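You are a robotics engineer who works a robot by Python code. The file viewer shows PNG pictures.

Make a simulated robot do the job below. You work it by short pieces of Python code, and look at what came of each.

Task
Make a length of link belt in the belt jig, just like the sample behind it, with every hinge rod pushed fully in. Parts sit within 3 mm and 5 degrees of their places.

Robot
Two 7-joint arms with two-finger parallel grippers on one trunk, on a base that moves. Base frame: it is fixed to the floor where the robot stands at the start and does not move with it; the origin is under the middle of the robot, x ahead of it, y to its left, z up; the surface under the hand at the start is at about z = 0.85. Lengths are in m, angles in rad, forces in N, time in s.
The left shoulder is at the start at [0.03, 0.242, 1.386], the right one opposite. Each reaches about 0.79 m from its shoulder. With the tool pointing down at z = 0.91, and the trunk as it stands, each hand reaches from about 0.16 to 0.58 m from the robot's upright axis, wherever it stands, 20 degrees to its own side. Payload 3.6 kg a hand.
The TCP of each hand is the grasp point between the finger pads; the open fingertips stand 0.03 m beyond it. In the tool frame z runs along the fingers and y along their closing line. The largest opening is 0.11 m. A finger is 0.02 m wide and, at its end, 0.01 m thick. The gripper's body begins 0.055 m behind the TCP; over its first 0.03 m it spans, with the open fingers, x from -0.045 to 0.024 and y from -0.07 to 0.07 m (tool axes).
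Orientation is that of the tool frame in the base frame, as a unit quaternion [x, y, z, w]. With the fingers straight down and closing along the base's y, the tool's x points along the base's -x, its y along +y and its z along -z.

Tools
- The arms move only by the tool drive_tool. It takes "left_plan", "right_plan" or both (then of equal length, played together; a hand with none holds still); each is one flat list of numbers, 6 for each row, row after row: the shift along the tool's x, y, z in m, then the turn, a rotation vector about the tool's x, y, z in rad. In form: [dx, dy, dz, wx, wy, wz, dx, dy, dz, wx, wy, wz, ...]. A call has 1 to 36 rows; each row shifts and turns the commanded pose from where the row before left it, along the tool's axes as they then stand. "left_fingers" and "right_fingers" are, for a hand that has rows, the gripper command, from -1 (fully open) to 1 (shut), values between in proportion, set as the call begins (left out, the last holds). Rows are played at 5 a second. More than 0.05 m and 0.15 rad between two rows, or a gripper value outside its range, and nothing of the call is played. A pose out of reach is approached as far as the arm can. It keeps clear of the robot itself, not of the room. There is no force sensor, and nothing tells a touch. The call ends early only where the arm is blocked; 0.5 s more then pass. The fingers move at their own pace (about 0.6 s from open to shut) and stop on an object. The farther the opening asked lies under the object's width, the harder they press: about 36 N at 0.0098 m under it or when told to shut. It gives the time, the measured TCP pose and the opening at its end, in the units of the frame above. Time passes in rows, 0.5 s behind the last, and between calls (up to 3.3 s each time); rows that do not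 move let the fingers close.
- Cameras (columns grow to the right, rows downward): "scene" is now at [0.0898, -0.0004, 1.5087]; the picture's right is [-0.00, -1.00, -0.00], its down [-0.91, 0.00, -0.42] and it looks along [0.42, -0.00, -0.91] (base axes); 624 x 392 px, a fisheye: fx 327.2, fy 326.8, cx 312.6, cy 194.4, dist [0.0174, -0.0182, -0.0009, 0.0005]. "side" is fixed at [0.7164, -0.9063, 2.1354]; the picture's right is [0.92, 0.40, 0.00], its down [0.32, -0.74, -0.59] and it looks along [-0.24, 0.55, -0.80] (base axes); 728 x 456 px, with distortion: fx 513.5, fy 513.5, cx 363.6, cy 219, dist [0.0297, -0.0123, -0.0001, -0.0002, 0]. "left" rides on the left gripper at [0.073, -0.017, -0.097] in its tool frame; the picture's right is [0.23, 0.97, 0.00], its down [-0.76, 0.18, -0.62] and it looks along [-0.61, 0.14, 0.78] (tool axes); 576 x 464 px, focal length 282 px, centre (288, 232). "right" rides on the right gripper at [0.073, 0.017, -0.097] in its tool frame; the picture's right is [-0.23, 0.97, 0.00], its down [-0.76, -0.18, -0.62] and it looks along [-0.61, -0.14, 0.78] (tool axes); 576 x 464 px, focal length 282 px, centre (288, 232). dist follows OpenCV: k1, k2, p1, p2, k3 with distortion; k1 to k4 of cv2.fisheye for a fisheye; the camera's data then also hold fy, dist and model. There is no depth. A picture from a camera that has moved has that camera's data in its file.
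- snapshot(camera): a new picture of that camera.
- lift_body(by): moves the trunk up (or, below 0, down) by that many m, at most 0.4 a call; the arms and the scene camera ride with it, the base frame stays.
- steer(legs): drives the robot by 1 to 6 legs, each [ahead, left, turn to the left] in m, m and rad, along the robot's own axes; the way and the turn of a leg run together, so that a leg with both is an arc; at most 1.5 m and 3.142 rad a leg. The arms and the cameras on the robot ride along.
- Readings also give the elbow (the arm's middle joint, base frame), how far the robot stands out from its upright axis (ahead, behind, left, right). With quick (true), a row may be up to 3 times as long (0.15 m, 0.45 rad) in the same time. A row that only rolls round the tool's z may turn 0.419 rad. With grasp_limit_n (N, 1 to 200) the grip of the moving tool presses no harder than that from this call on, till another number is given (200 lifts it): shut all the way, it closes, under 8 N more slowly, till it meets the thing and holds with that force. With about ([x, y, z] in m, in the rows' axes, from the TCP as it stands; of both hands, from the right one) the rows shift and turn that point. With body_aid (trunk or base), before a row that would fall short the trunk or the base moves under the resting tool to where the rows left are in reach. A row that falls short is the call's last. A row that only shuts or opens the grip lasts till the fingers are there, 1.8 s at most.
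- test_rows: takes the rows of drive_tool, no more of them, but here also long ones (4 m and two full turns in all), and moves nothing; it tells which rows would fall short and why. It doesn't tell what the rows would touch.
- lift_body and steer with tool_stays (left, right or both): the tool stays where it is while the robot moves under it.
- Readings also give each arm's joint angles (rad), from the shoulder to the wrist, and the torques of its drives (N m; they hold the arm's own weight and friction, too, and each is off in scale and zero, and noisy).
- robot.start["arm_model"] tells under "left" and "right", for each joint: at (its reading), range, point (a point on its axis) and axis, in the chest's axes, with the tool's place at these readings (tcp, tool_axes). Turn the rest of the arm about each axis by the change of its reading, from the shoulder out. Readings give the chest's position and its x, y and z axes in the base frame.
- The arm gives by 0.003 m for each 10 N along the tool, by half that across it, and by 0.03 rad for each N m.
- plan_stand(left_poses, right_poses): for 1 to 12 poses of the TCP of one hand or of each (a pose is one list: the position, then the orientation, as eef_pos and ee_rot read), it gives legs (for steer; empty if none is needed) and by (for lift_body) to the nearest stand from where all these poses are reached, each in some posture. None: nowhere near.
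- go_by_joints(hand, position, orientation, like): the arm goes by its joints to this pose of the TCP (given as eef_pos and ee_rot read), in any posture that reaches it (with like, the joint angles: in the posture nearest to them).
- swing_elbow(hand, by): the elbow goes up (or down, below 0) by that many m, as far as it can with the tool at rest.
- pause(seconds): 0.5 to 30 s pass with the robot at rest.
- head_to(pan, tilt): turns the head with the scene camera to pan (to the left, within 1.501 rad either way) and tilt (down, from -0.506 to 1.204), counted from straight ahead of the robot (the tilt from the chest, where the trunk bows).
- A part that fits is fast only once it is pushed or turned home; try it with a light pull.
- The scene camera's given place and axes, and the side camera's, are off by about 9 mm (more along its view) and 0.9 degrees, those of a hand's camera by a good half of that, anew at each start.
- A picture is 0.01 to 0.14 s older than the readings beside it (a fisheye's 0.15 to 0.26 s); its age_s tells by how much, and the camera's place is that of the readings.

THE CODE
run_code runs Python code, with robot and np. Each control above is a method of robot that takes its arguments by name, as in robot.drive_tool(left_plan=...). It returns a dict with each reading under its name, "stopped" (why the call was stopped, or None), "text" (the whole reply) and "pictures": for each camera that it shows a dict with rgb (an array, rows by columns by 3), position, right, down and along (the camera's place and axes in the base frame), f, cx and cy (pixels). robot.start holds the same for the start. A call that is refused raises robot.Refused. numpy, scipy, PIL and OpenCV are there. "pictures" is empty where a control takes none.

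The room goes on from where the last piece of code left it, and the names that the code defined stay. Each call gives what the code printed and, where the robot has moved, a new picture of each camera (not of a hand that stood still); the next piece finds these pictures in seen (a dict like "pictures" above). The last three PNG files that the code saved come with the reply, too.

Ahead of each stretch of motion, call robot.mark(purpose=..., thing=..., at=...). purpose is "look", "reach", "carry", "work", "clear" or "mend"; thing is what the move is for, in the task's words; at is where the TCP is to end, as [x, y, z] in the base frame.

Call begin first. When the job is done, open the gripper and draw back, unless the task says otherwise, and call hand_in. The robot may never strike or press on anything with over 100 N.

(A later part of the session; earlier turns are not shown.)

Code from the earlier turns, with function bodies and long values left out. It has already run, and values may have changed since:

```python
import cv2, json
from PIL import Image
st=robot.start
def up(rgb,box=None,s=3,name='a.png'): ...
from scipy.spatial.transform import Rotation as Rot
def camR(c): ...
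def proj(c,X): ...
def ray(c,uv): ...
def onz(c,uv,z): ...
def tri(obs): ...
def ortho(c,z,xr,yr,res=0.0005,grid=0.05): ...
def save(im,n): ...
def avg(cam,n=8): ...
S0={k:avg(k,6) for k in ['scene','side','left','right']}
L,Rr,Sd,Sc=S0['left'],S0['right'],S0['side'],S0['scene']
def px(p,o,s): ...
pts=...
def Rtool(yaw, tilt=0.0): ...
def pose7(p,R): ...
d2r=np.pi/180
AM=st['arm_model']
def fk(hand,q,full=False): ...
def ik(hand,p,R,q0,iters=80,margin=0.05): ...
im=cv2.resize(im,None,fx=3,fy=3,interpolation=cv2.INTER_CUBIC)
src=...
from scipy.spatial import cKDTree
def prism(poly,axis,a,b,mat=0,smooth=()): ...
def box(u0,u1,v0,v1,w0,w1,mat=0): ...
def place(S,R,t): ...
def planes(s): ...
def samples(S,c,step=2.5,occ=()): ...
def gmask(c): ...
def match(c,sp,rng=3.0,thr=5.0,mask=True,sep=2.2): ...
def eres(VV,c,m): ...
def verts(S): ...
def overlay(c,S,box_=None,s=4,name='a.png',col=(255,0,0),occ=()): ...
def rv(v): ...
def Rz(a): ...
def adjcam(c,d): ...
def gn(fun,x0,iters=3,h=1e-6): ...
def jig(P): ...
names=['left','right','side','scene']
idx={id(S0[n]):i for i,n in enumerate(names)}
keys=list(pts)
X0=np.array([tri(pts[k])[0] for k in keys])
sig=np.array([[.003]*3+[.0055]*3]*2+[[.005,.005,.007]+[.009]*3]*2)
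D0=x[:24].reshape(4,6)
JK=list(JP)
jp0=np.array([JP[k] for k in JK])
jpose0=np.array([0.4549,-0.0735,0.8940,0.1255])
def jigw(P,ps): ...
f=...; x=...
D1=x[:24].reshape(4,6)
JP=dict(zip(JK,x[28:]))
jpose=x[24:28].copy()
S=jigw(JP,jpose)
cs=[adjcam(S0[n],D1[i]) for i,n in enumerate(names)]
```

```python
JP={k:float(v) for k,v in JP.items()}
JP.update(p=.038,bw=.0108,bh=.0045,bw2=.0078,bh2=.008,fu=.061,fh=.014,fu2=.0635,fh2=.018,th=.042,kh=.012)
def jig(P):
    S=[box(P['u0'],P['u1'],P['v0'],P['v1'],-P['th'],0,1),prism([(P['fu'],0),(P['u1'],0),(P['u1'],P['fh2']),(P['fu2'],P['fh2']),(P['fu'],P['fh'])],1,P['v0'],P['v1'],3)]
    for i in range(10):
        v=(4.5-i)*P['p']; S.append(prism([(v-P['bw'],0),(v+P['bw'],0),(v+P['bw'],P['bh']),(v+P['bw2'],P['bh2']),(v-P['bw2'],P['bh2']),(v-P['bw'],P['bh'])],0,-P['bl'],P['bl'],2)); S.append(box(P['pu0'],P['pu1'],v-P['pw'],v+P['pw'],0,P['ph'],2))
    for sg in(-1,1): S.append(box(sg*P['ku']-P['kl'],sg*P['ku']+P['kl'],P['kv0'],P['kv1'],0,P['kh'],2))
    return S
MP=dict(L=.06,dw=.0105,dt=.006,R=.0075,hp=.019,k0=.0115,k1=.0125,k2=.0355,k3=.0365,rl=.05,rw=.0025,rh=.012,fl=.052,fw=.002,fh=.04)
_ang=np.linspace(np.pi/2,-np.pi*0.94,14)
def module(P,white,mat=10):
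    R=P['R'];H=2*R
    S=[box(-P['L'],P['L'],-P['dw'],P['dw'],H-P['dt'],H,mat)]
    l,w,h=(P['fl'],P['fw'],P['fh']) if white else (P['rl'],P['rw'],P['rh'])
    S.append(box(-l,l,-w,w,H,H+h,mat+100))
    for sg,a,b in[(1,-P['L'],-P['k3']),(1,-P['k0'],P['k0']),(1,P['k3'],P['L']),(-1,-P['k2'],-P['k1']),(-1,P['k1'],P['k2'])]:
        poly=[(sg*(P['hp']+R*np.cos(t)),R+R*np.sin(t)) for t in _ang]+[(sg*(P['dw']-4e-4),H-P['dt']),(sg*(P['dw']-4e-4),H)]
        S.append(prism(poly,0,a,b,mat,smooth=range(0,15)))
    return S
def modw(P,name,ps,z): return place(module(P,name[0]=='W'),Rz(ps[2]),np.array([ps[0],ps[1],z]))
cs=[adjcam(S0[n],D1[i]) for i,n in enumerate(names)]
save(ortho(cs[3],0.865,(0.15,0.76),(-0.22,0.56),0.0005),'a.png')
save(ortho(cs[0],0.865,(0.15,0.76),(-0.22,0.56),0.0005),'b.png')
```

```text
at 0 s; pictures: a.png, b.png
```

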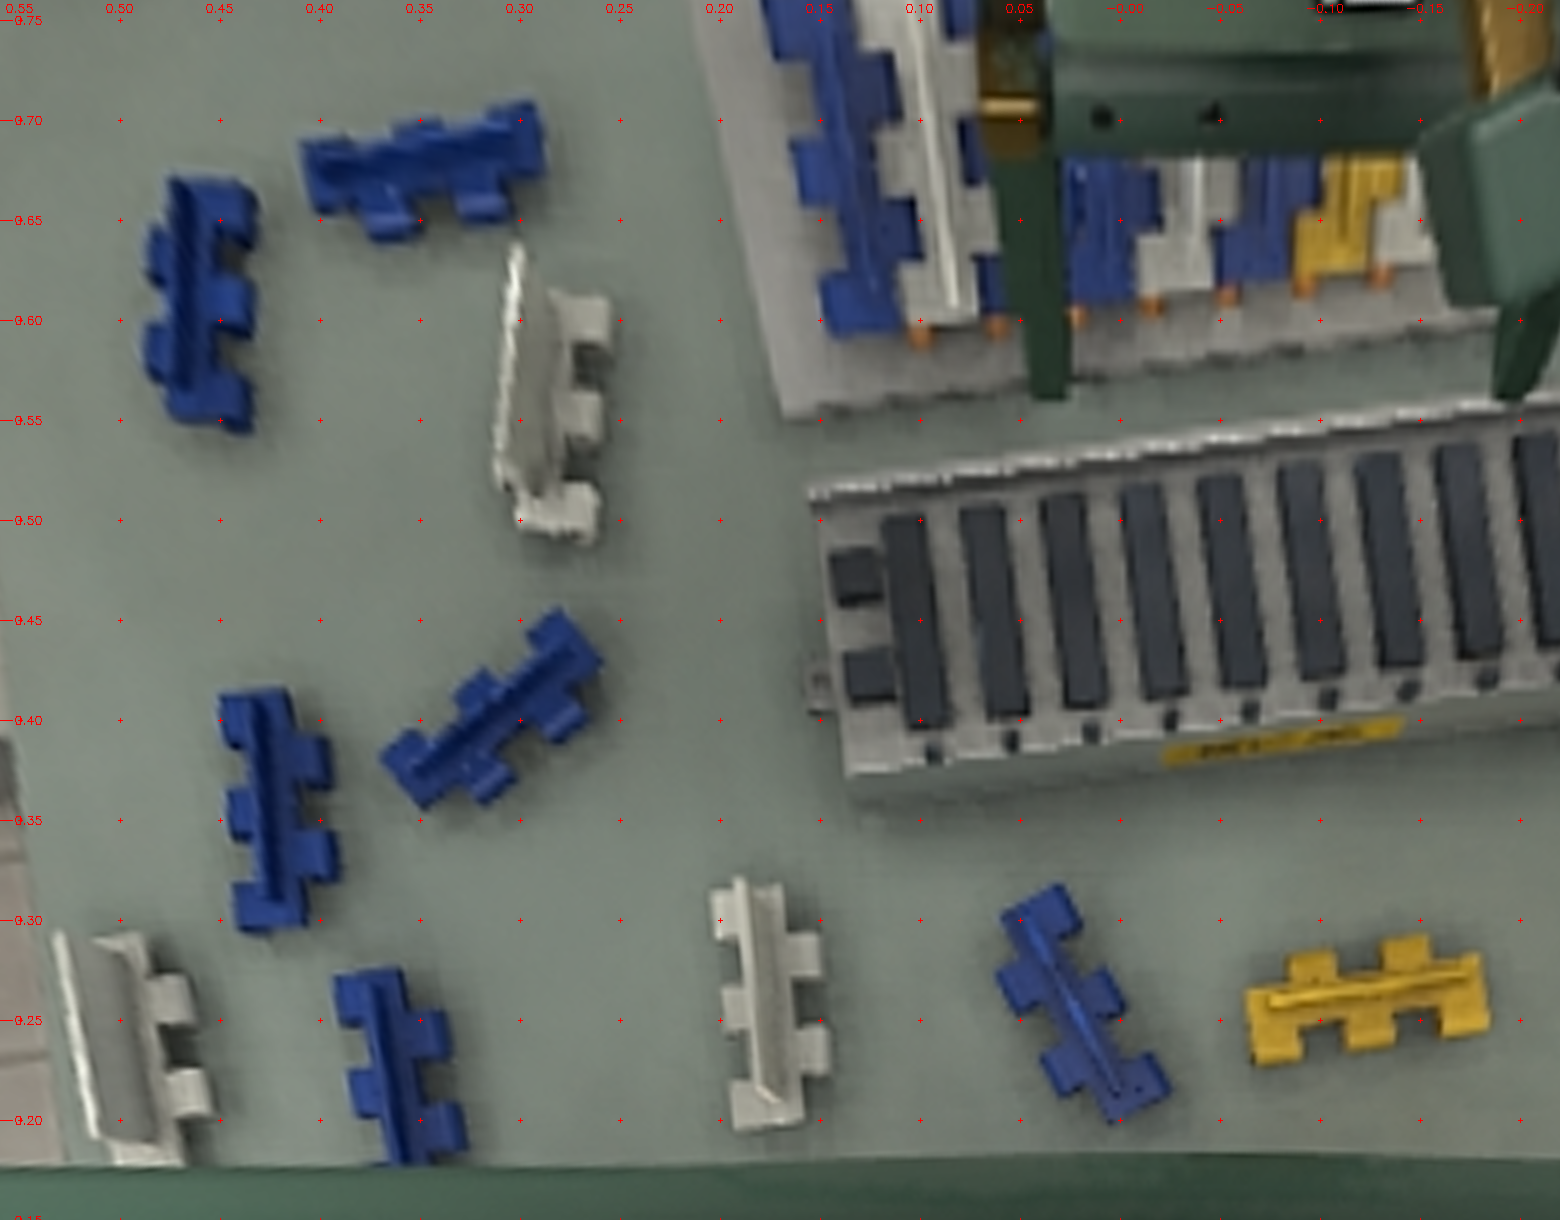

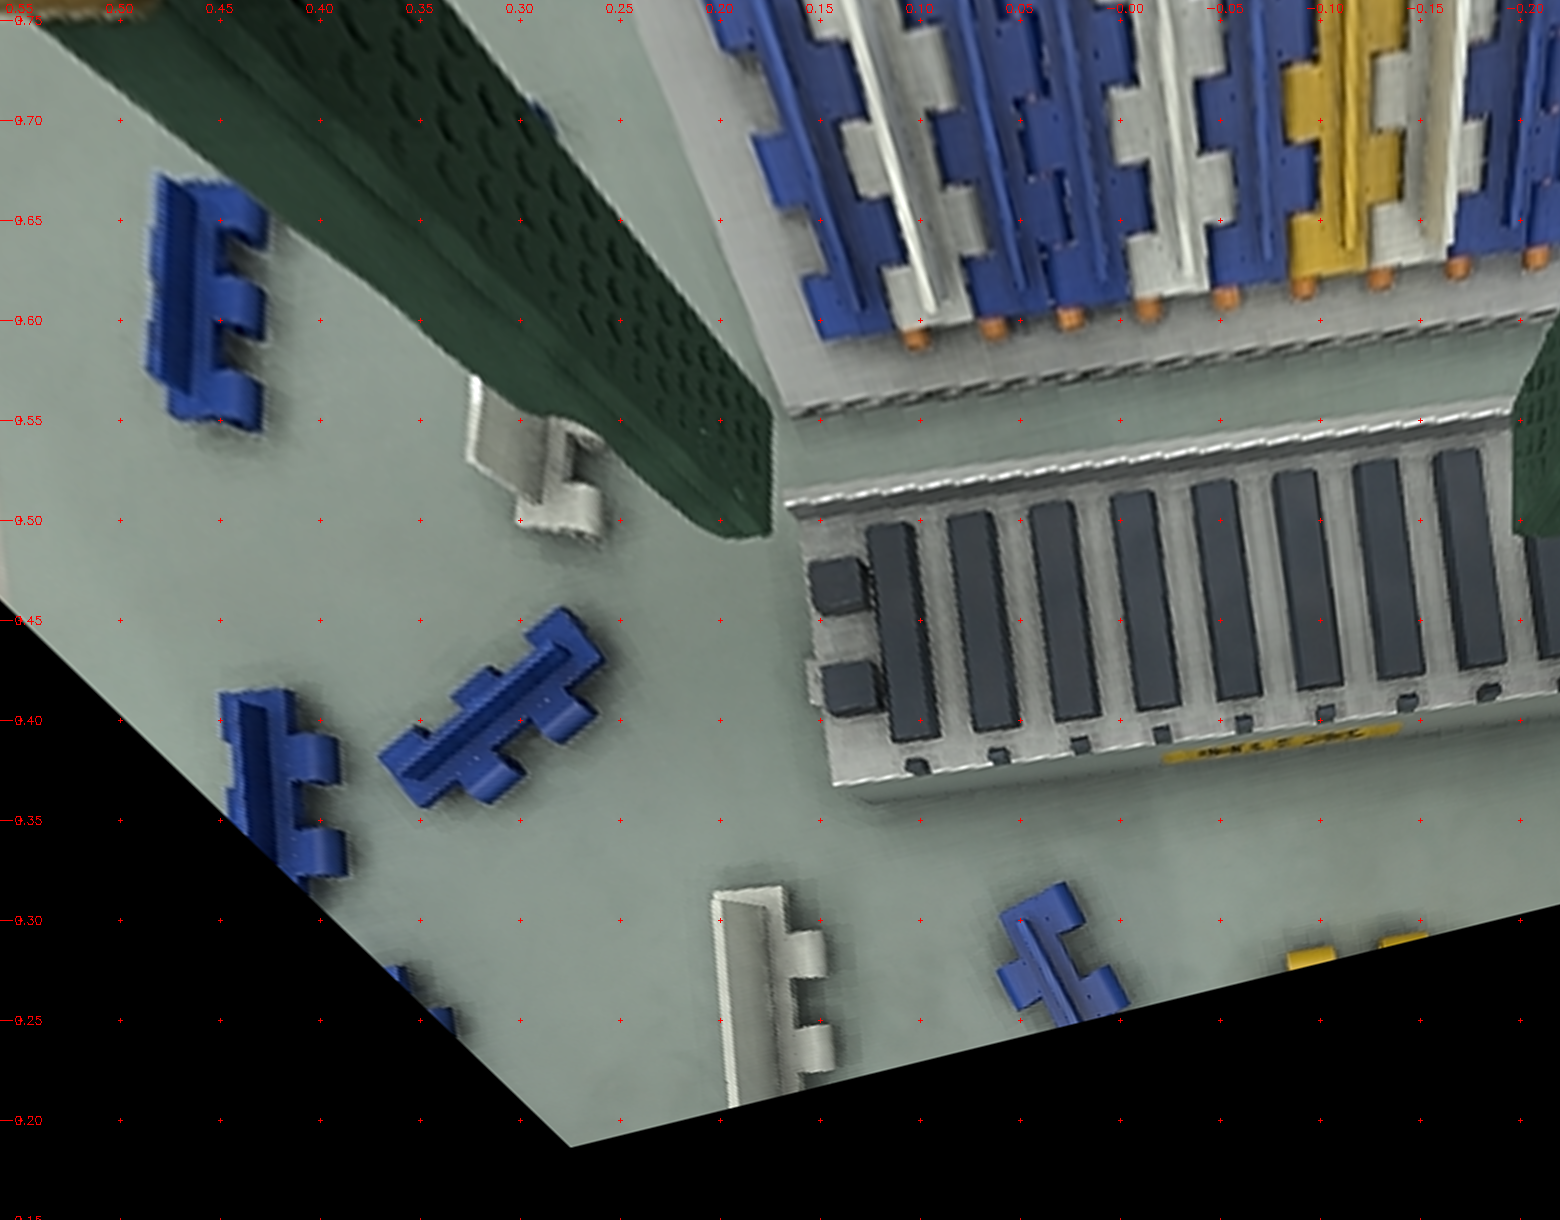

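```python
src2=r'''
PAR={}; PRI={}
def addp(n,v,sig,mean=None):
    PAR[n]=np.array(v,float).reshape(-1); PRI[n]=(np.array(v if mean is None else mean,float).reshape(-1),np.ones(len(PAR[n]))*np.array(sig,float))
OBJ={}   # name -> (fun(PAR)->solids, deps)
IMG={}   # name -> dict(c=raw, cam=fun(PAR)->camera, deps, objs, mask, wt)
def camof(k):
    I=IMG[k]; c=I['cam'](PAR); raw=I['c']; gmask(raw)
    if '_f' not in raw: raw['_f']=cv2.GaussianBlur(raw['rgb'].astype(np.float32),(0,0),0.6)
    c['_m']=raw['_m']; c['_f']=raw['_f']; return c
def solids(objs): return [s for o in objs for s in OBJ[o][0](PAR)]
def bundle(imgs,free,rngs=(4,3,2,1.5),verbose=True,cache=None,step=2.5):
    free=[p for p in dict.fromkeys(free)]; off={}; n=0
    for p in free: off[p]=n; n+=len(PAR[p])
    for rng in rngs:
        M={}
        for k in imgs:
            I=IMG[k]; c=camof(k); S=solids(I['objs']); occ=solids(I.get('occ',[])); m=match(c,samples(S,c,step,occ),rng,mask=I['mask']); M[k]=m; I['m']=m
        for it in range(2):
            V0={};DV={}
            for o in {o for k in imgs for o in IMG[k]['objs']}:
                V0[o]=verts(OBJ[o][0](PAR)); DV[o]={}
                for p in OBJ[o][1]:
                    if p in off:
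                        l=[]
                        for j in range(len(PAR[p])):
                            PAR[p][j]+=1e-6; l.append((verts(OBJ[o][0](PAR))-V0[o])/1e-6); PAR[p][j]-=1e-6
                        DV[o][p]=np.stack(l,-1)
            Rs=[];Js=[]
            for k in imgs:
                I=IMG[k]; m=M[k]
                if len(m['w'])==0: I['rms']=None; continue
                c=I['cam'](PAR); VV=np.vstack([V0[o] for o in I['objs']]); r=eres(VV,c,m); J=np.zeros((len(r),n))
                JX=np.stack([(eres(VV+1e-6*e,c,m)-r)/1e-6 for e in np.eye(3)],1); a=0
                for o in I['objs']:
                    b=a+len(V0[o]); sel=np.where((m['A']>=a)&(m['A']<b))[0]
                    if len(sel):
                        T=m['T'][sel][:,None,None]
                        for p,d in DV[o].items(): J[sel,off[p]:off[p]+len(PAR[p])]+=np.einsum('ni,nij->nj',JX[sel],d[m['A'][sel]-a]*(1-T)+d[m['B'][sel]-a]*T)
                    a=b
                for p in I['deps']:
                    if p in off:
                        for j in range(len(PAR[p])):
                            PAR[p][j]+=1e-6; J[:,off[p]+j]+=(eres(VV,I['cam'](PAR),m)-r)/1e-6; PAR[p][j]-=1e-6
                I['rms']=(len(r),round(float(np.median(np.abs(r))),2)); Rs.append((r,J,m['w']*I.get('wt',1.0)))
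            x=np.concatenate([PAR[p] for p in free]); mu=np.concatenate([PRI[p][0] for p in free]); sg=np.concatenate([PRI[p][1] for p in free]); dx=np.zeros(n)
            for kk in range(3):
                H=np.diag(1/sg**2); g=(x-mu)/sg**2
                for r,J,w in Rs:
                    ww=w**2/(1+((r+J@dx)/(0.3*rng))**2); H=H+J.T@(J*ww[:,None]); g=g+J.T@(ww*r)
                dx=-np.linalg.solve(H,g)
            for p in free: PAR[p]+=dx[off[p]:off[p]+len(PAR[p])]
    sd=np.sqrt(np.diag(np.linalg.inv(H)))
    if verbose: print({k:IMG[k]['rms'] for k in imgs})
    return {p:sd[off[p]:off[p]+len(PAR[p])] for p in free}
def show(k,name='a.png',objs=None,box_=None,s=5): return overlay(camof(k),solids(objs or IMG[k]['objs']),box_,s,name,occ=solids(IMG[k].get('occ',[])))
'''
exec(src2)
JK=list(JP); MK=list(MP)
addp('JD',[JP[k] for k in JK],0.003); addp('MD',[MP[k] for k in MK],0.002); addp('tz',[0.85],0.003); addp('jig',jpose,[.01,.01,.01,.02])
def JDd(): return dict(zip(JK,PAR['JD']))
def MDd(): return dict(zip(MK,PAR['MD']))
def _jig(P):
    d=JDd(); d['th']=P['jig'][2]-P['tz'][0]; return jigw(d,P['jig'])
OBJ['jig']=(_jig,['JD','jig','tz'])
mods={'W1':(0.256,0.174,5),'Ba':(0.258,0.018,207),'Y':(0.258,-0.124,97),'Bb':(0.215,0.362,9),'W2':(0.235,0.488,10),'Bc':(0.356,0.421,4),'Bd':(0.406,0.314,-50),'W3':(0.557,0.286,176),'Be':(0.612,0.460,179),'Bf':(0.674,0.350,-80)}
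for k,(x_,y_,a) in mods.items():
    addp(k,[x_,y_,a*d2r],[.02,.02,.2]); OBJ[k]=((lambda P,k=k: modw(MDd(),k,P[k],P['tz'][0])),[k,'MD','tz'])
for i,n in enumerate(names):
    addp('c0_'+n,D1[i],sig[i],np.zeros(6))
    IMG['s_'+n]=dict(c=S0[n],cam=(lambda P,n=n: adjcam(S0[n],P['c0_'+n])),deps=['c0_'+n],objs=['jig']+list(mods),mask=(n!='side'))
IMG['s_side']['objs']=['jig','Bc','Bd','W3','Be','Bf']; IMG['s_right']['objs']=['jig']; IMG['s_left']['objs']=['jig','W1','Ba','Bc','Bd','W3','Be']
import time; t=time.time()
im0=['s_'+n for n in names]
bundle(im0,list(mods),(3,3,2))
bundle(im0,list(mods)+['JD','MD','tz','jig']+['c0_'+n for n in names],(3,2,2,1.5,1.5)); print(time.time()-t)
def pd(d): print({k:round(float(v)*1000,1) for k,v in d.items()})
pd(JDd()); pd(MDd()); print({k:PAR[k] for k in PAR if k not in('JD','MD')})
show('s_left','a.png',box_=(300,0,576,310),s=4.5); show('s_scene','b.png',box_=(80,80,420,295),s=4.5); show('s_right','c.png');
```

```text
{'s_left': (3240, 0.31), 's_right': (1447, 0.33), 's_side': (1661, 0.24), 's_scene': (2680, 0.47)}
{'s_left': (3291, 0.18), 's_right': (1429, 0.12), 's_side': (1626, 0.18), 's_scene': (2917, 0.34)}
7.640218019485474
{'p': 38.0, 'bl': 49.5, 'bw': 11.0, 'bh': 4.7, 'u0': -65.6, 'u1': 65.9, 'v0': -214.1, 'v1': 214.0, 'th': 42.0, 'pu0': -65.6, 'pu1': -60.3, 'pw': 3.9, 'ph': 10.9, 'fu': 60.4, 'fh': 12.5, 'ku': 23.9, 'kl': 10.5, 'kv0': 184.6, 'kv1': 207.2, 'kh': 12.0, 'bw2': 8.3, 'bh2': 8.4, 'fu2': 65.9, 'fh2': 16.0}
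{'L': 59.2, 'dw': 9.8, 'dt': 4.7, 'R': 5.7, 'hp': 20.6, 'k0': 11.3, 'k1': 12.4, 'k2': 35.3, 'k3': 36.3, 'rl': 50.2, 'rw': 0.1, 'rh': 12.7, 'fl': 49.6, 'fw': 2.3, 'fh': 39.6}
{'tz': array([0.8526]), 'jig': array([ 0.4548, -0.0711,  0.8921,  0.1293]), 'W1': array([0.2586, 0.1762, 0.0897]), 'Ba': array([0.2567, 0.0249, 3.6329]), 'Y': array([ 0.2652, -0.122 ,  1.7311]), 'Bb': array([0.2186, 0.3623, 0.1706]), 'W2': array([0.2348, 0.4928, 0.1917]), 'Bc': array([0.3576, 0.4253, 0.0828]), 'Bd': array([ 0.4026,  0.3128, -0.8789]), 'W3': array([0.5585, 0.2903, 3.0655]), 'Be': array([0.614 , 0.4667, 3.1207]), 'Bf': array([ 0.6804,  0.3512, -1.3819]), 'c0_left': array([ 0.0029,  0.0012, -0.0003,  0.0051,  0.0006,  0.016 ]), 'c0_right': array([-0.0045, -0.0026,  0.0007, -0.0059,  0.0072, -0.0103]), 'c0_side': array([-0.0001,  0.0048,  0.0029, -0.0006,  0.0032,  0.0103]), 'c0_scene': array([-0.0036, -0.0042,  0.0033,  0.0017,  0.0015,  0.0037])}
at 0 s; pictures: a.png, b.png, c.png
```

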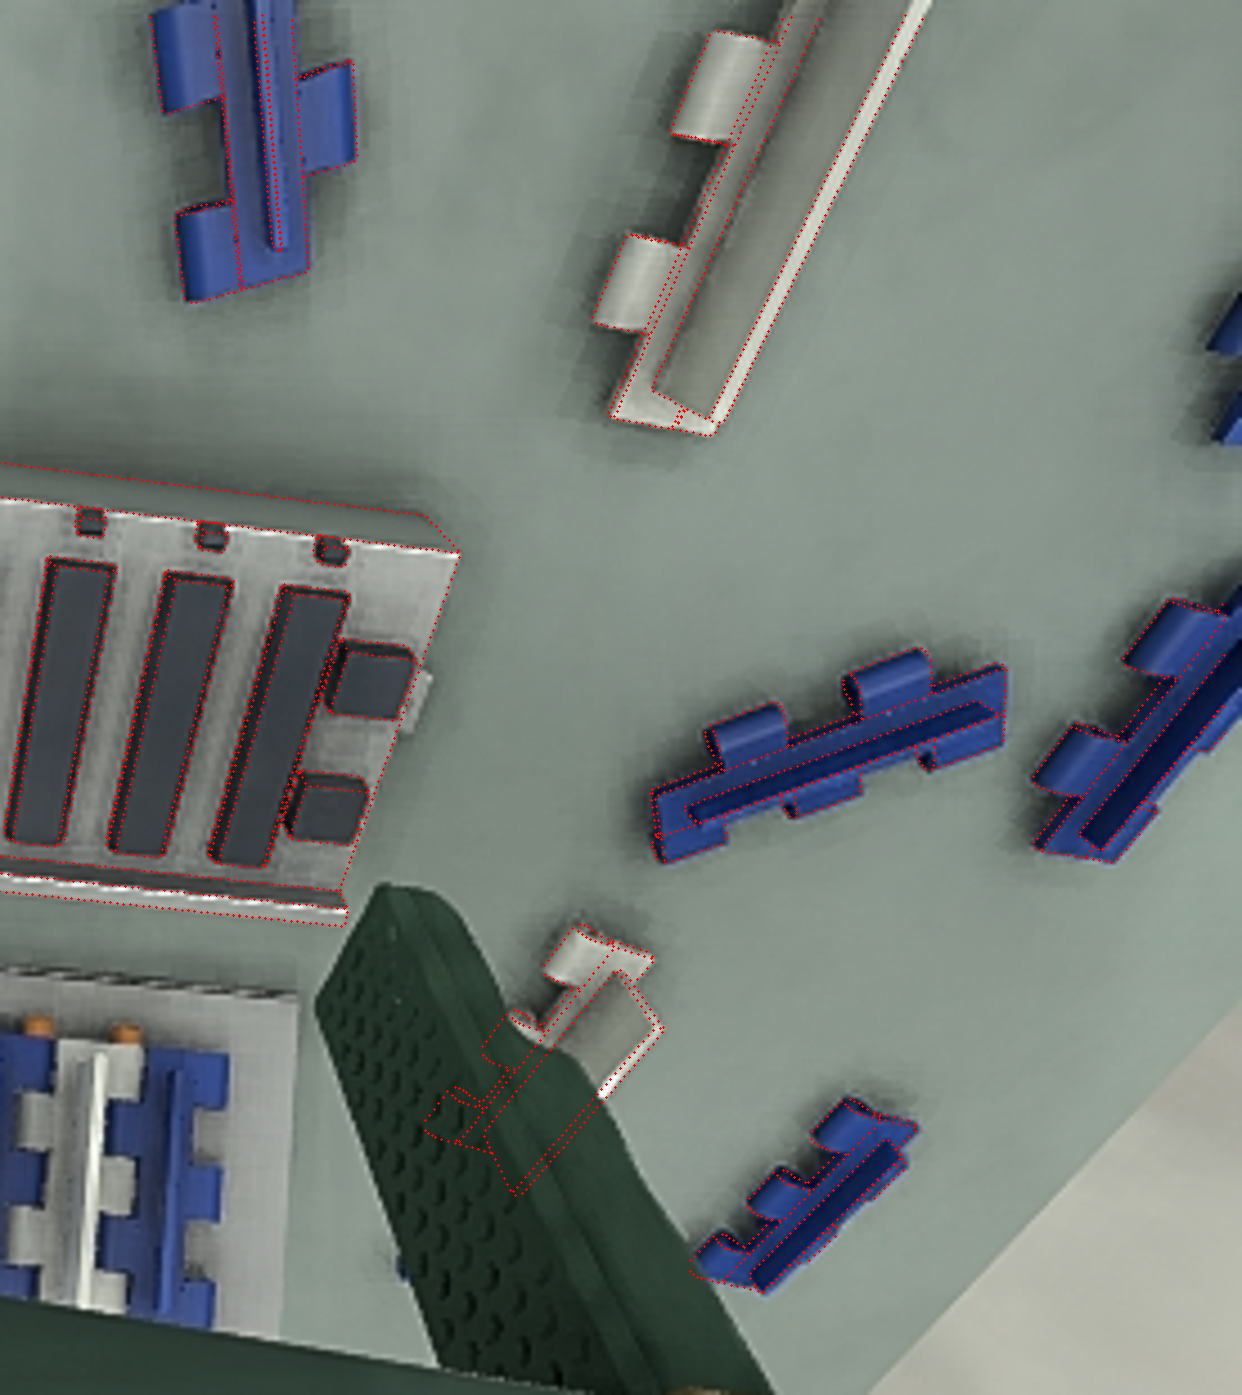

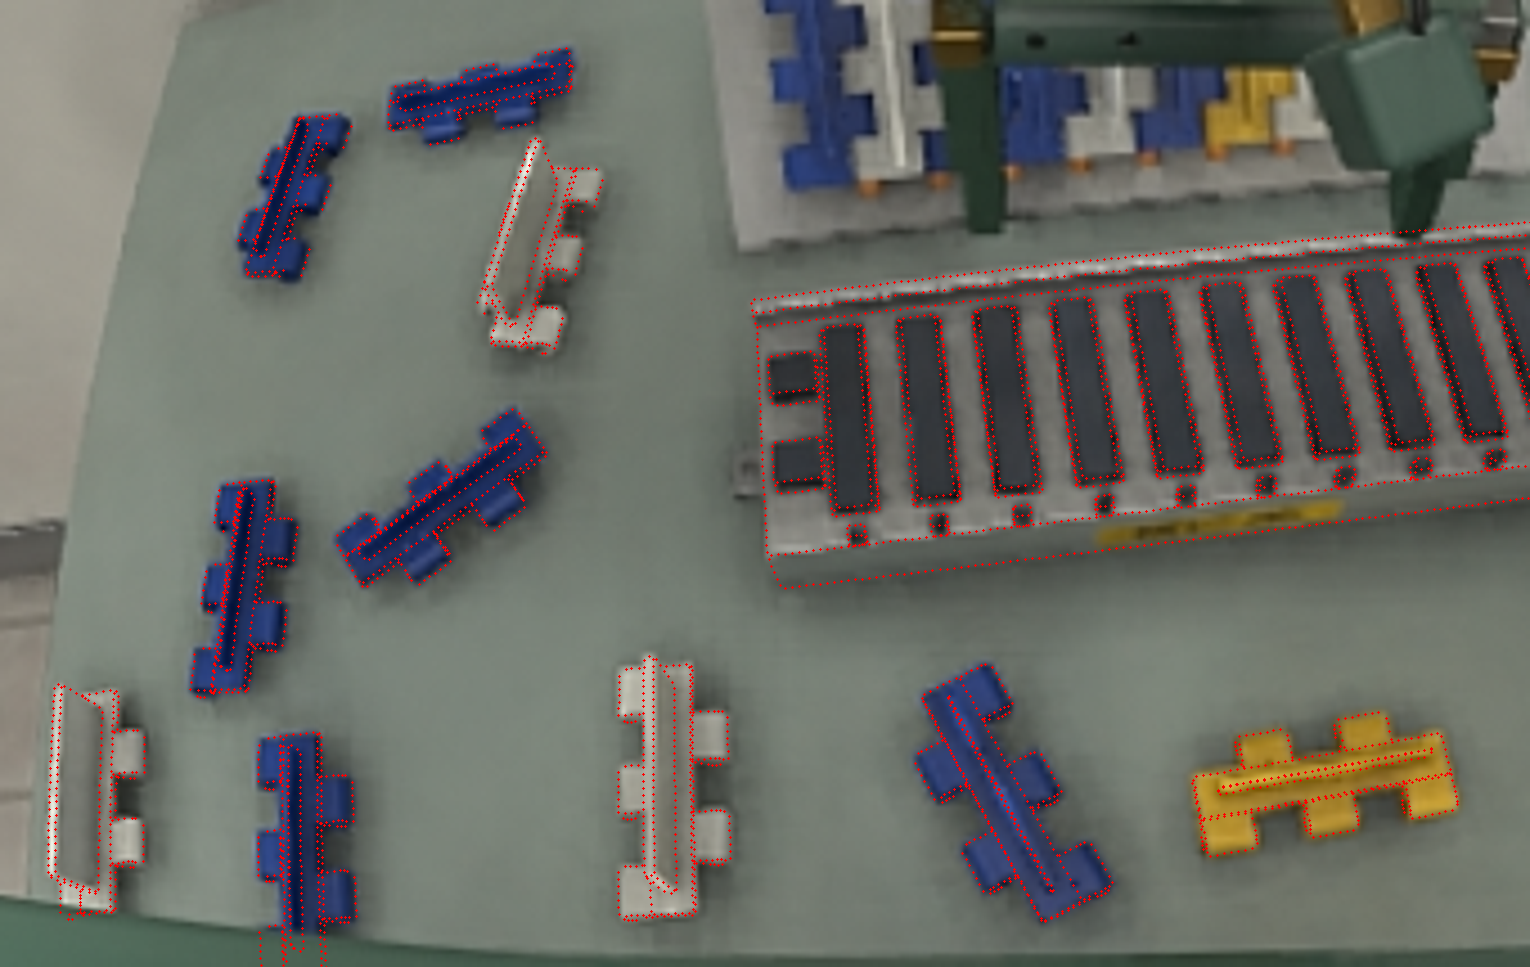

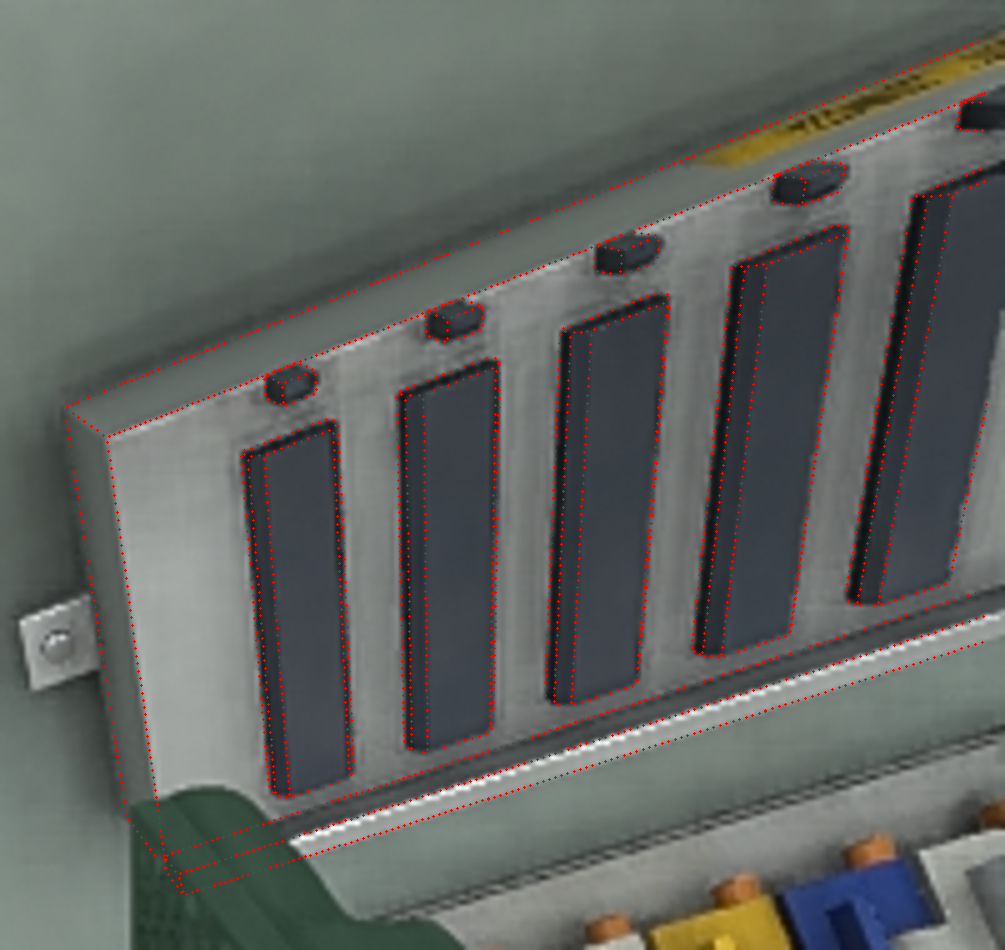

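```python
def module(P,white,mat=10):
    R=P['R'];H=2*R
    S=[box(-P['L'],P['L'],-P['dw'],P['dw'],H-P['dt'],H,mat)]
    l,w,h=(P['fl'],P['fw'],P['fh']) if white else (P['rl'],P['rw'],P['rh'])
    S.append(box(-l,l,-w,w,H,H+h,mat+100)); an=np.pi/2-np.arange(16)*np.pi/8
    for sg,a,b in[(1,-P['L'],-P['k3']),(1,-P['k0'],P['k0']),(1,P['k3'],P['L']),(-1,-P['k2'],-P['k1']),(-1,P['k1'],P['k2'])]:
        S.append(prism([(sg*(P['hp']+R*np.cos(t)),R+R*np.sin(t)) for t in an],0,a,b,mat,smooth=range(16)))
        v0,v1=sorted((sg*(P['dw']-5e-4),sg*P['hp'])); s=box(a,b,v0,v1,H-P['dt'],H,mat); s['smooth']=set(range(4)); S.append(s)
    return S
def setd(n,keys,**kw):
    for k,v in kw.items():
        v=v if isinstance(v,tuple) else (v,None); i=keys.index(k); PAR[n][i]=v[0]; PRI[n][0][i]=v[0]
        if v[1]: PRI[n][1][i]=v[1]
setd('MD',MK,rw=(.0023,.0002),hp=(.019,.0001),R=.007,dw=.0102,dt=.005,L=.0595)
def plane_view(c,o,e1,e2,r1,r2,res=0.0002):
    A,B=np.meshgrid(np.arange(r1[0],r1[1],res),np.arange(r2[0],r2[1],res)); uv=proj(c,o+A[...,None]*e1+B[...,None]*e2).astype(np.float32)
    im=cv2.remap(np.ascontiguousarray(c['rgb']),uv[...,0],uv[...,1],cv2.INTER_CUBIC)
    for a in np.arange(np.ceil(r1[0]*100),r1[1]*100):
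        cv2.putText(im,'%d'%(a*10),(int((a/100-r1[0])/res)-10,12),0,0.4,(255,0,0),1)
        for b in np.arange(np.ceil(r2[0]*100),r2[1]*100):
            cv2.drawMarker(im,(int(round((a/100-r1[0])/res)),int(round((b/100-r2[0])/res))),(255,0,0),cv2.MARKER_CROSS,5,1)
            cv2.putText(im,'%d'%(b*10),(2,int((b/100-r2[0])/res)+4),0,0.4,(255,0,0),1)
    return im
def TP(r,h): return np.array(r[h+'_eef_pos']),Rot.from_quat(r[h+'_ee_rot']).as_matrix()
ims=[]
for h in ('left','right'):
    p,R=TP(st,h); c=camof('s_'+h); ims.append(plane_view(c,p+0.01*R[:,0],R[:,1],R[:,2],(-.11,.11),(-.06,.045),0.00016))
save(np.vstack(ims),'a.png')
def rows_between(p0,R0,way):
    rows=[]
    for p,R in way:
        rows.append(np.r_[R0.T@(np.asarray(p)-p0),Rot.from_matrix(R0.T@R).as_rotvec()]); p0,R0=np.asarray(p),R
    return np.array(rows)
def RT(yaw,tilt=0.): return Rtool(yaw,tilt).as_matrix()
def slot(i,u=0,w=0,v=0): j=PAR['jig']; return j[:3]+Rz(j[3])@np.array([u,(5.5-i)*0.038+v,w])
def dry(hand,way,dz=0,base=(0,0,0),r=None):
    r=r or st; Rb=Rz(-base[2]); way=[(Rb@(np.asarray(p)-[base[0],base[1],0])+[0,0,dz],Rb@R) for p,R in way]
    return robot.test_rows(**{hand+'_plan':rows_between(*TP(r,hand),way).ravel().tolist()})
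jy=PAR['jig'][3]
def cyc(k,i,yaw=None,pyaw=None):
    x,y,a=PAR[k]; a=a if yaw is None else yaw; b=jy if pyaw is None else pyaw
    return [((x,y,.97),RT(a)),((x,y,.9),RT(a)),((x,y,.99),RT(a)),((np.array([x,y,.99])+slot(i,w=.1))/2,RT((a+b)/2)),(slot(i,w=.1),RT(b)),(slot(i,w=.048),RT(b)),(slot(i,w=.11),RT(b))]
for dz in (0,0.07,0.1):
    r=dry('left',cyc('Bc',1)+cyc('W2',2)+cyc('Bb',3),dz); print(dz,r['text'])
    r=dry('left',cyc('Bd',4)+cyc('W1',5),dz); print(dz,r['text'])
print(r.keys())
```

```text
0 every row is in reach
0 left hand would fall short: row 1, 2, 3, 4 (row 1: joint 3, 7 at its end (1 is at the shoulder); short by 0.052 m and 0.122 rad; another posture of the arm reaches the last pose; with body_aid the robot looks for a place from which the rows are in reach)
0.07 every row is in reach
0.07 left hand would fall short: row 1, 2, 3, 4 (row 1: joint 3, 7 at its end (1 is at the shoulder); short by 0.062 m and 0.14 rad; another posture of the arm reaches the last pose; with body_aid the robot looks for a place from which the rows are in reach)
0.1 every row is in reach
0.1 left hand would fall short: row 1, 2, 3, 4 (row 1: joint 3, 7 at its end (1 is at the shoulder); short by 0.071 m and 0.157 rad; another posture of the arm reaches the last pose; with body_aid the robot looks for a place from which the rows are in reach)
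dict_keys(['stopped', 'text', 'left hand would fall short', 'pictures'])
at 0 s; pictures: scene, side, a.png
```

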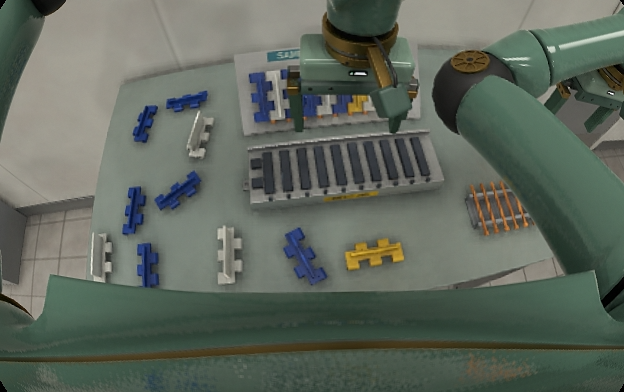

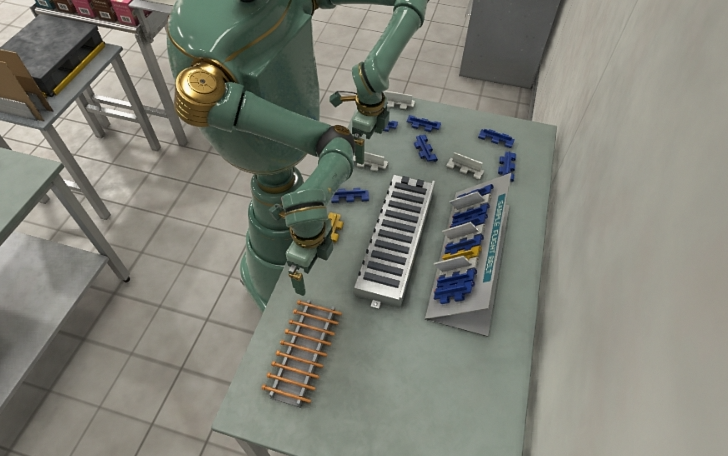

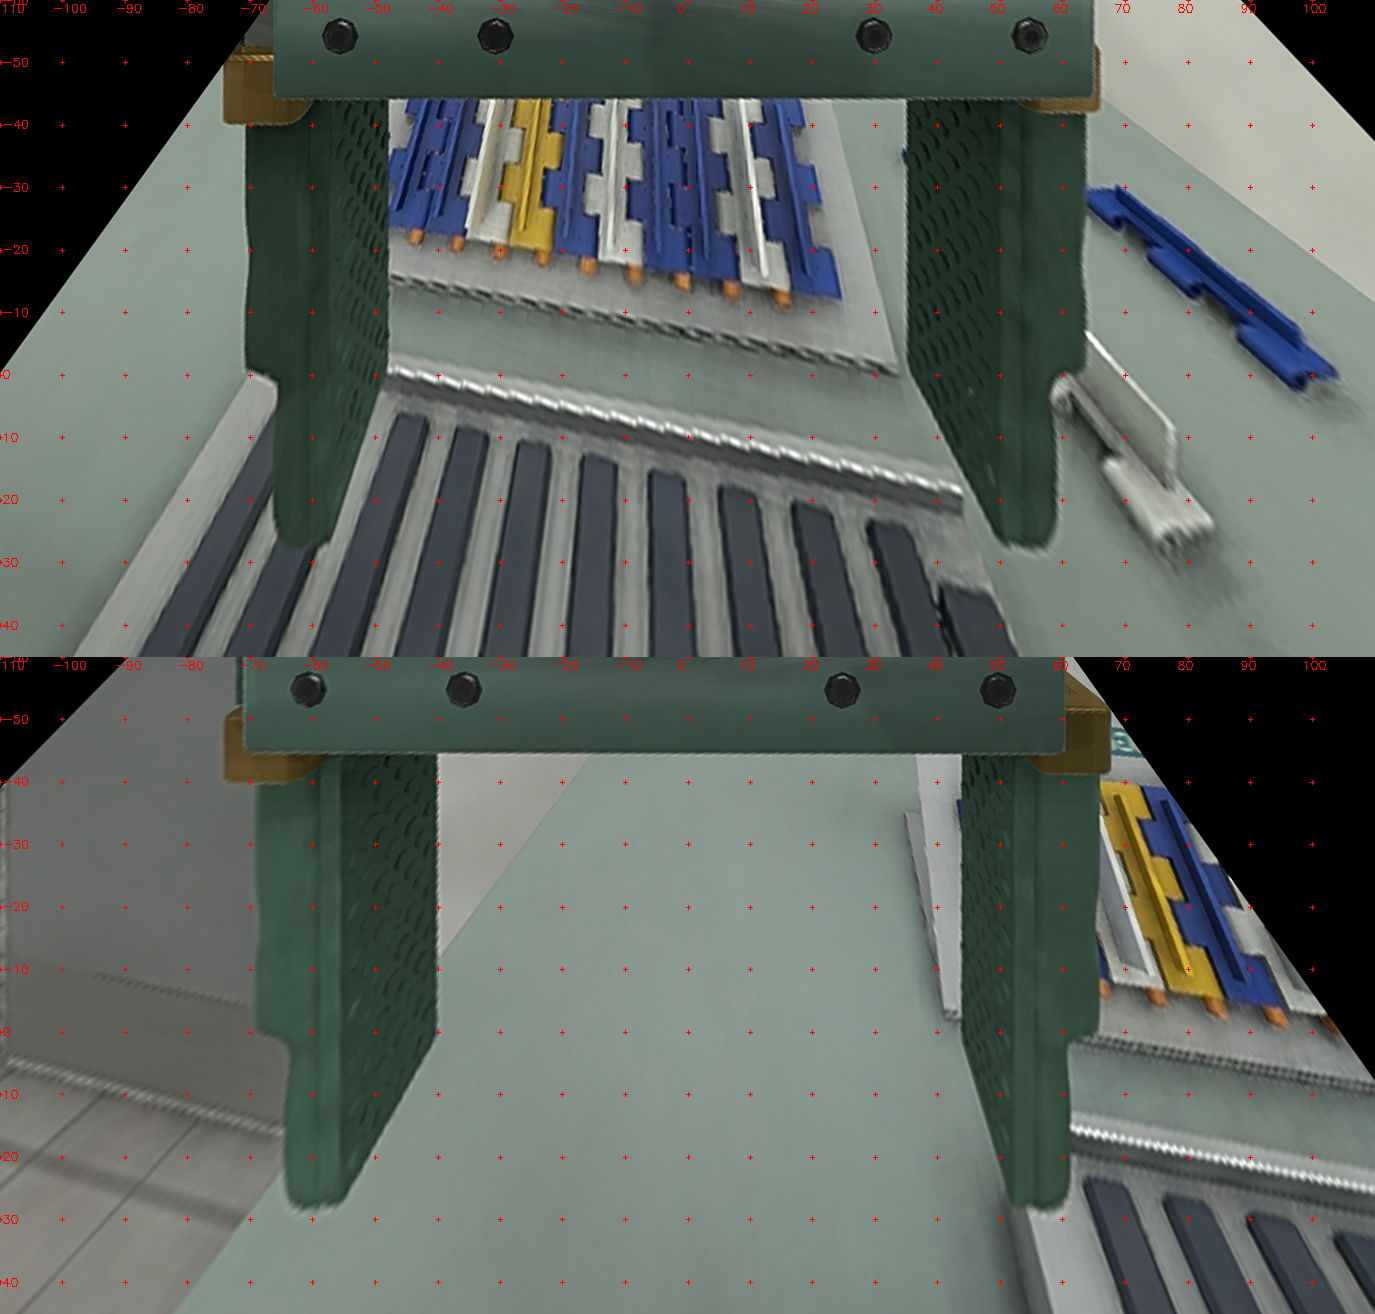

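```python
def cyc(k,i,a,b,prev):
    x,y,_=PAR[k]; a*=d2r; b=jy+b*d2r; pp,py=prev; q=np.array([x,y,.97]); s=slot(i,w=.1)
    return [((pp+q)/2+[0,0,.02],RT((py+a)/2)),(q,RT(a)),((x,y,.9),RT(a)),(q,RT(a)),((q+s)/2+[0,0,.01],RT((a+b)/2)),(s,RT(b)),(slot(i,w=.048),RT(b)),(slot(i,w=.11),RT(b))],(slot(i,w=.11),b)
def seq(l,prev):
    W=[]
    for k,i,a,b in l:
        w,prev=cyc(k,i,a,b,prev); W+=w
    return W
pv=(slot(3,w=.11),jy)
for dz in (0.06,0.1):
    print(dz,dry('left',[(pv[0],RT(pv[1]))]+seq([('Bd',4,130,180),('W1',5,5,0)],pv),dz)['text'])
    print(dz,dry('left',[(pv[0],RT(pv[1]))]+seq([('W1',5,5,0),('Ba',6,208,0)],pv),dz)['text'])
    print(dz,dry('left',[(pv[0],RT(pv[1]))]+seq([('Ba',4,28,180),('W1',5,185,180),('Bd',6,130,180)],pv),dz)['text'])
    print(dz,dry('left',[(pv[0],RT(pv[1]))]+seq([('Bd',4,130,180),('W1',5,185,180),('Ba',6,208,0)],pv),dz)['text'])
    for th in (-45,-55):
        pv2=(slot(6,w=.11),jy); b=(0,0,th*d2r)
        print(' B',th,dry('left',[(pv2[0],RT(pv2[1]))]+seq([('Y',7,99,0),('W3',8,-4,180)],pv2),dz,b)['text'])
        print(' B',th,dry('left',[(pv2[0],RT(pv2[1]))]+seq([('W3',8,176,0)],pv2),dz,b)['text'])
        print(' B',th,dry('left',[(pv2[0],RT(pv2[1]))]+seq([('Bf',9,101,180),('Be',10,179,0)],pv2),dz,b)['text'])
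```

```text
0.06 every row is in reach
0.06 every row is in reach
0.06 every row is in reach
0.06 every row is in reach
 B -45 every row is in reach
 B -45 every row is in reach
 B -45 every row is in reach
 B -55 every row is in reach
 B -55 every row is in reach
 B -55 every row is in reach
0.1 every row is in reach
0.1 every row is in reach
0.1 every row is in reach
0.1 every row is in reach
 B -45 every row is in reach
 B -45 every row is in reach
 B -45 every row is in reach
 B -55 every row is in reach
 B -55 every row is in reach
 B -55 every row is in reach
at 0 s; pictures: scene, side
```

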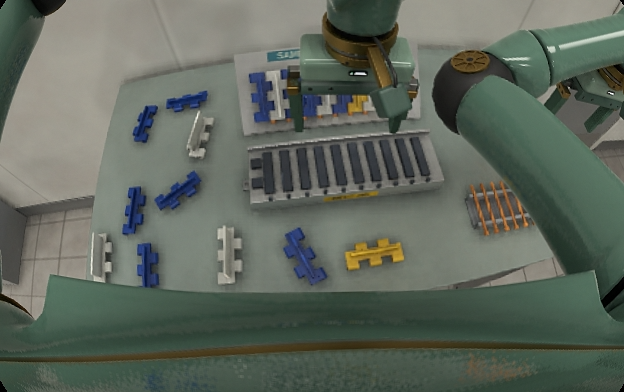

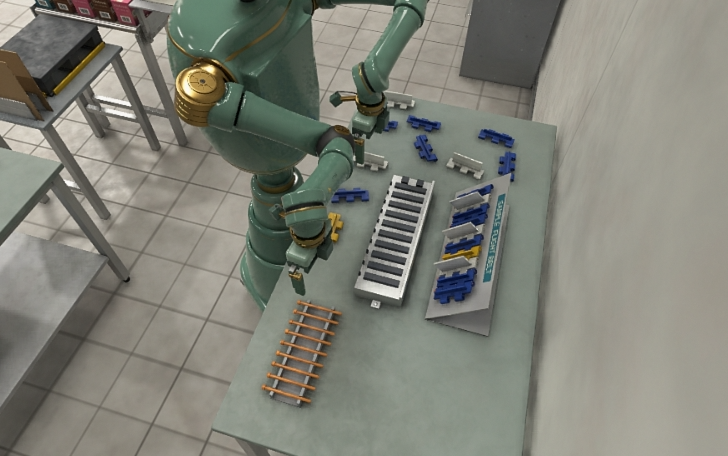

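```python
src3=r'''
def Rs(s): return (Rot.from_euler('z',s[3])*Rot.from_euler('x',s[5])*Rot.from_euler('y',-s[4])*Rot.from_quat([0,1,0,0])).as_matrix()
def state(p,R,near=0.):
    e=Rot.from_matrix(R@Rot.from_quat([0,1,0,0]).as_matrix().T).as_euler('ZXY'); y=e[0]+2*np.pi*np.round((near-e[0])/(2*np.pi))
    return np.array([*p,y,-e[2],e[1]])
def S6(p,yaw,tilt=0.,roll=0.): return np.array([*p,yaw,tilt,roll],float)
def path(s0,way,v=0.045,w=0.135,blend=0.03,ramp=2.0,ramp_end=None):
    W=[np.array(s0,float)]+[np.array(s,float) for s in way]; P=[W[0]]
    for i in range(1,len(W)-1):
        a,b,c=W[i-1:i+2]; la=np.linalg.norm((b-a)[:3])+1e-9; lc=np.linalg.norm((c-b)[:3])+1e-9; bl=blend[i-1] if np.ndim(blend) else blend
        A=b+(a-b)*min(0.5,bl/la); C=b+(c-b)*min(0.5,bl/lc)
        for t in np.linspace(0,1,16): P.append((1-t)**2*A+2*t*(1-t)*b+t*t*C)
    P.append(W[-1]); P=np.array(P); d=np.diff(P,axis=0)
    ds=np.maximum(np.linalg.norm(d[:,:3],axis=1)/v,np.linalg.norm(d[:,3:],axis=1)/w)+1e-9; s=np.r_[0,np.cumsum(ds)]
    re=ramp if ramp_end is None else ramp_end
    for n in range(1,200):
        t=np.arange(n)+.5; sp=np.minimum(1,np.minimum(t/max(ramp,1e-6),(n-t)/max(re,1e-6)))
        if sp.sum()>=s[-1]: break
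    u=np.cumsum(sp)/sp.sum()*s[-1]
    return np.stack([np.interp(u,s,P[:,k]) for k in range(6)],1)
def fcmd(w): return float(np.clip(1-2*w/0.11,-1,1))
def torows(s0,P): return rows_between(s0[:3],Rs(s0),[(s[:3],Rs(s)) for s in P])
def report(h,r):
    s=state(*TP(r,h),CMD[h][3]); e=s-CMD[h]
    print('t=%.1f'%r['time'],h,'at',s,'err mm',np.round(e[:3]*1000,1),'mrad',np.round(e[3:]*1000,1),'w',r[h+'_width'],'stopped',r['stopped'],'q',r[h+'_joint angles'])
def play(h,P,fingers=None,check=True,**kw):
    global last
    P=np.atleast_2d(P)
    for a in range(0,len(P),36):
        rows=torows(CMD[h],P[a:a+36]); args={h+'_plan':rows.ravel().tolist()}
        if check and np.abs(rows).max()>0:
            t=robot.test_rows(**args)['text']
            if 'every row is in reach' not in t: raise RuntimeError(t)
        if fingers is not None and a==0: args[h+'_fingers']=fingers
        r=robot.drive_tool(**args,**kw); last=r; CMD[h]=P[a:a+36][-1].copy(); LOG.append((h,CMD[h].copy(),{k:v for k,v in r.items() if k!='pictures'}))
        if r['stopped']: print(r['text']); raise RuntimeError('stopped: %s'%r['stopped'])
    report(h,r); return r
def go(h,way,fingers=None,v=0.045,w=0.135,blend=0.03,ramp=2.0,ramp_end=None,**kw):
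    return play(h,path(CMD[h],way,v,w,blend,ramp,ramp_end),fingers,**kw)
def grip(h,cmd,n=1,**kw): return play(h,np.tile(CMD[h],(n,1)),cmd,**kw)
def mark(purpose,thing,at): robot.mark(purpose=purpose,thing=thing,at=[float(round(x,4)) for x in at[:3]])
'''
exec(src3); LOG=[]
CMD={h:S6(st[h+'_eef_pos'],0) for h in('left','right')}
x,y,a=PAR['Bc']; hov=S6((x,y,0.945),a)
mark('reach','first blue belt module',hov)
r=robot.lift_body(by=-0.08); print(r['text']); last=r
for h in CMD: CMD[h]=S6(r[h+'_eef_pos'],0)
r=go('left',[S6((x,y-0.02,1.0),a),hov],fingers=fcmd(0.03),blend=0.06)
print(r['text']); c=r['pictures']['left']; p,R=TP(r,'left'); print(R.T@(c['position']-p),camR(c)@R)
```

```text
time: 1.5
left_eef_pos: [0.3462, -0.0366, 1.1247]
left_ee_rot: [-0.001, 1.0, 0.0, 0.0]
left_width: 0.1102
left_joint angles: [1.957, 0.087, -1.852, 1.833, -1.742, 1.491, -1.915]
left_joint torques: [13.12, 1.37, 6.84, -1.18, -0.19, -0.07, 0.22]
left_elbow: [0.3431, 0.2396, 1.3978]
right_eef_pos: [0.3838, -0.4209, 1.1193]
right_ee_rot: [0.0, 1.0, 0.0, 0.001]
right_width: 0.11
right_joint angles: [1.237, -0.353, 1.121, 1.951, 0.752, 2.611, 0.607]
right_joint torques: [12.74, 0.83, -6.83, 1.65, -0.16, 0.22, 0.08]
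right_elbow: [0.326, -0.1588, 1.2023]
trunk travel left (down, up): [-0.42, 0.343]
robot x, y, heading: [-0.0034, 0.0015, 0.0]
stands out: [0.44, 0.278, 0.306, 0.491]
chest position: [0.0221, -0.0003, 1.3062]
chest axes: [[0.9981, 0.0, -0.0611], [0.0, 1.0, 0.0], [0.0611, 0.0, 0.9981]]
head pan, tilt: [-0.005, 1.133]
t=4.9 left at [ 0.3575  0.4264  0.946   0.08   -0.002   0.0001] err mm [-0.1  1.1  1. ] mrad [-2.8 -2.   0.1] w 0.0295 stopped None q [1.742, 1.318, -2.267, 1.881, -2.066, 1.175, -2.779]
time: 4.9
left_eef_pos: [0.3575, 0.4264, 0.946]
left_ee_rot: [-0.04, 0.999, 0.0, -0.001]
left_width: 0.0295
left_joint angles: [1.742, 1.318, -2.267, 1.881, -2.066, 1.175, -2.779]
left_joint torques: [8.88, -1.79, 6.42, 1.5, -0.17, 0.01, 0.25]
left_elbow: [0.1421, 0.5355, 1.2965]
right_eef_pos: [0.3845, -0.421, 1.1187]
right_ee_rot: [0.0, 1.0, 0.0, 0.0]
right_width: 0.11
right_joint angles: [1.248, -0.353, 1.122, 1.953, 0.745, 2.609, 0.604]
right_joint torques: [12.89, -0.07, -6.65, 2.04, -0.18, 0.07, 0.12]
right_elbow: [0.3283, -0.1599, 1.2009]
left joints allow a turn about the tool's z of: [0.175, -5.76]
trunk travel left (down, up): [-0.42, 0.343]
robot x, y, heading: [-0.0034, 0.0015, 0.0]
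stands out: [0.441, 0.278, 0.608, 0.491]
chest position: [0.0229, 0.0006, 1.3051]
chest axes: [[0.998, 0.0001, -0.0631], [-0.0001, 1.0, -0.0001], [0.0631, 0.0001, 0.998]]
head pan, tilt: [-0.005, 1.133]
Traceback (most recent call last):
  File "code14", line 51, in <module>
    print(r['text']); c=r['pictures']['left']; p,R=TP(r,'left'); print(R.T@(c['position']-p),camR(c)@R)
                        ~~~~~~~~~~~~~^^^^^^^^
KeyError: 'left'
at 5 s; pictures: scene, right, left, side
```

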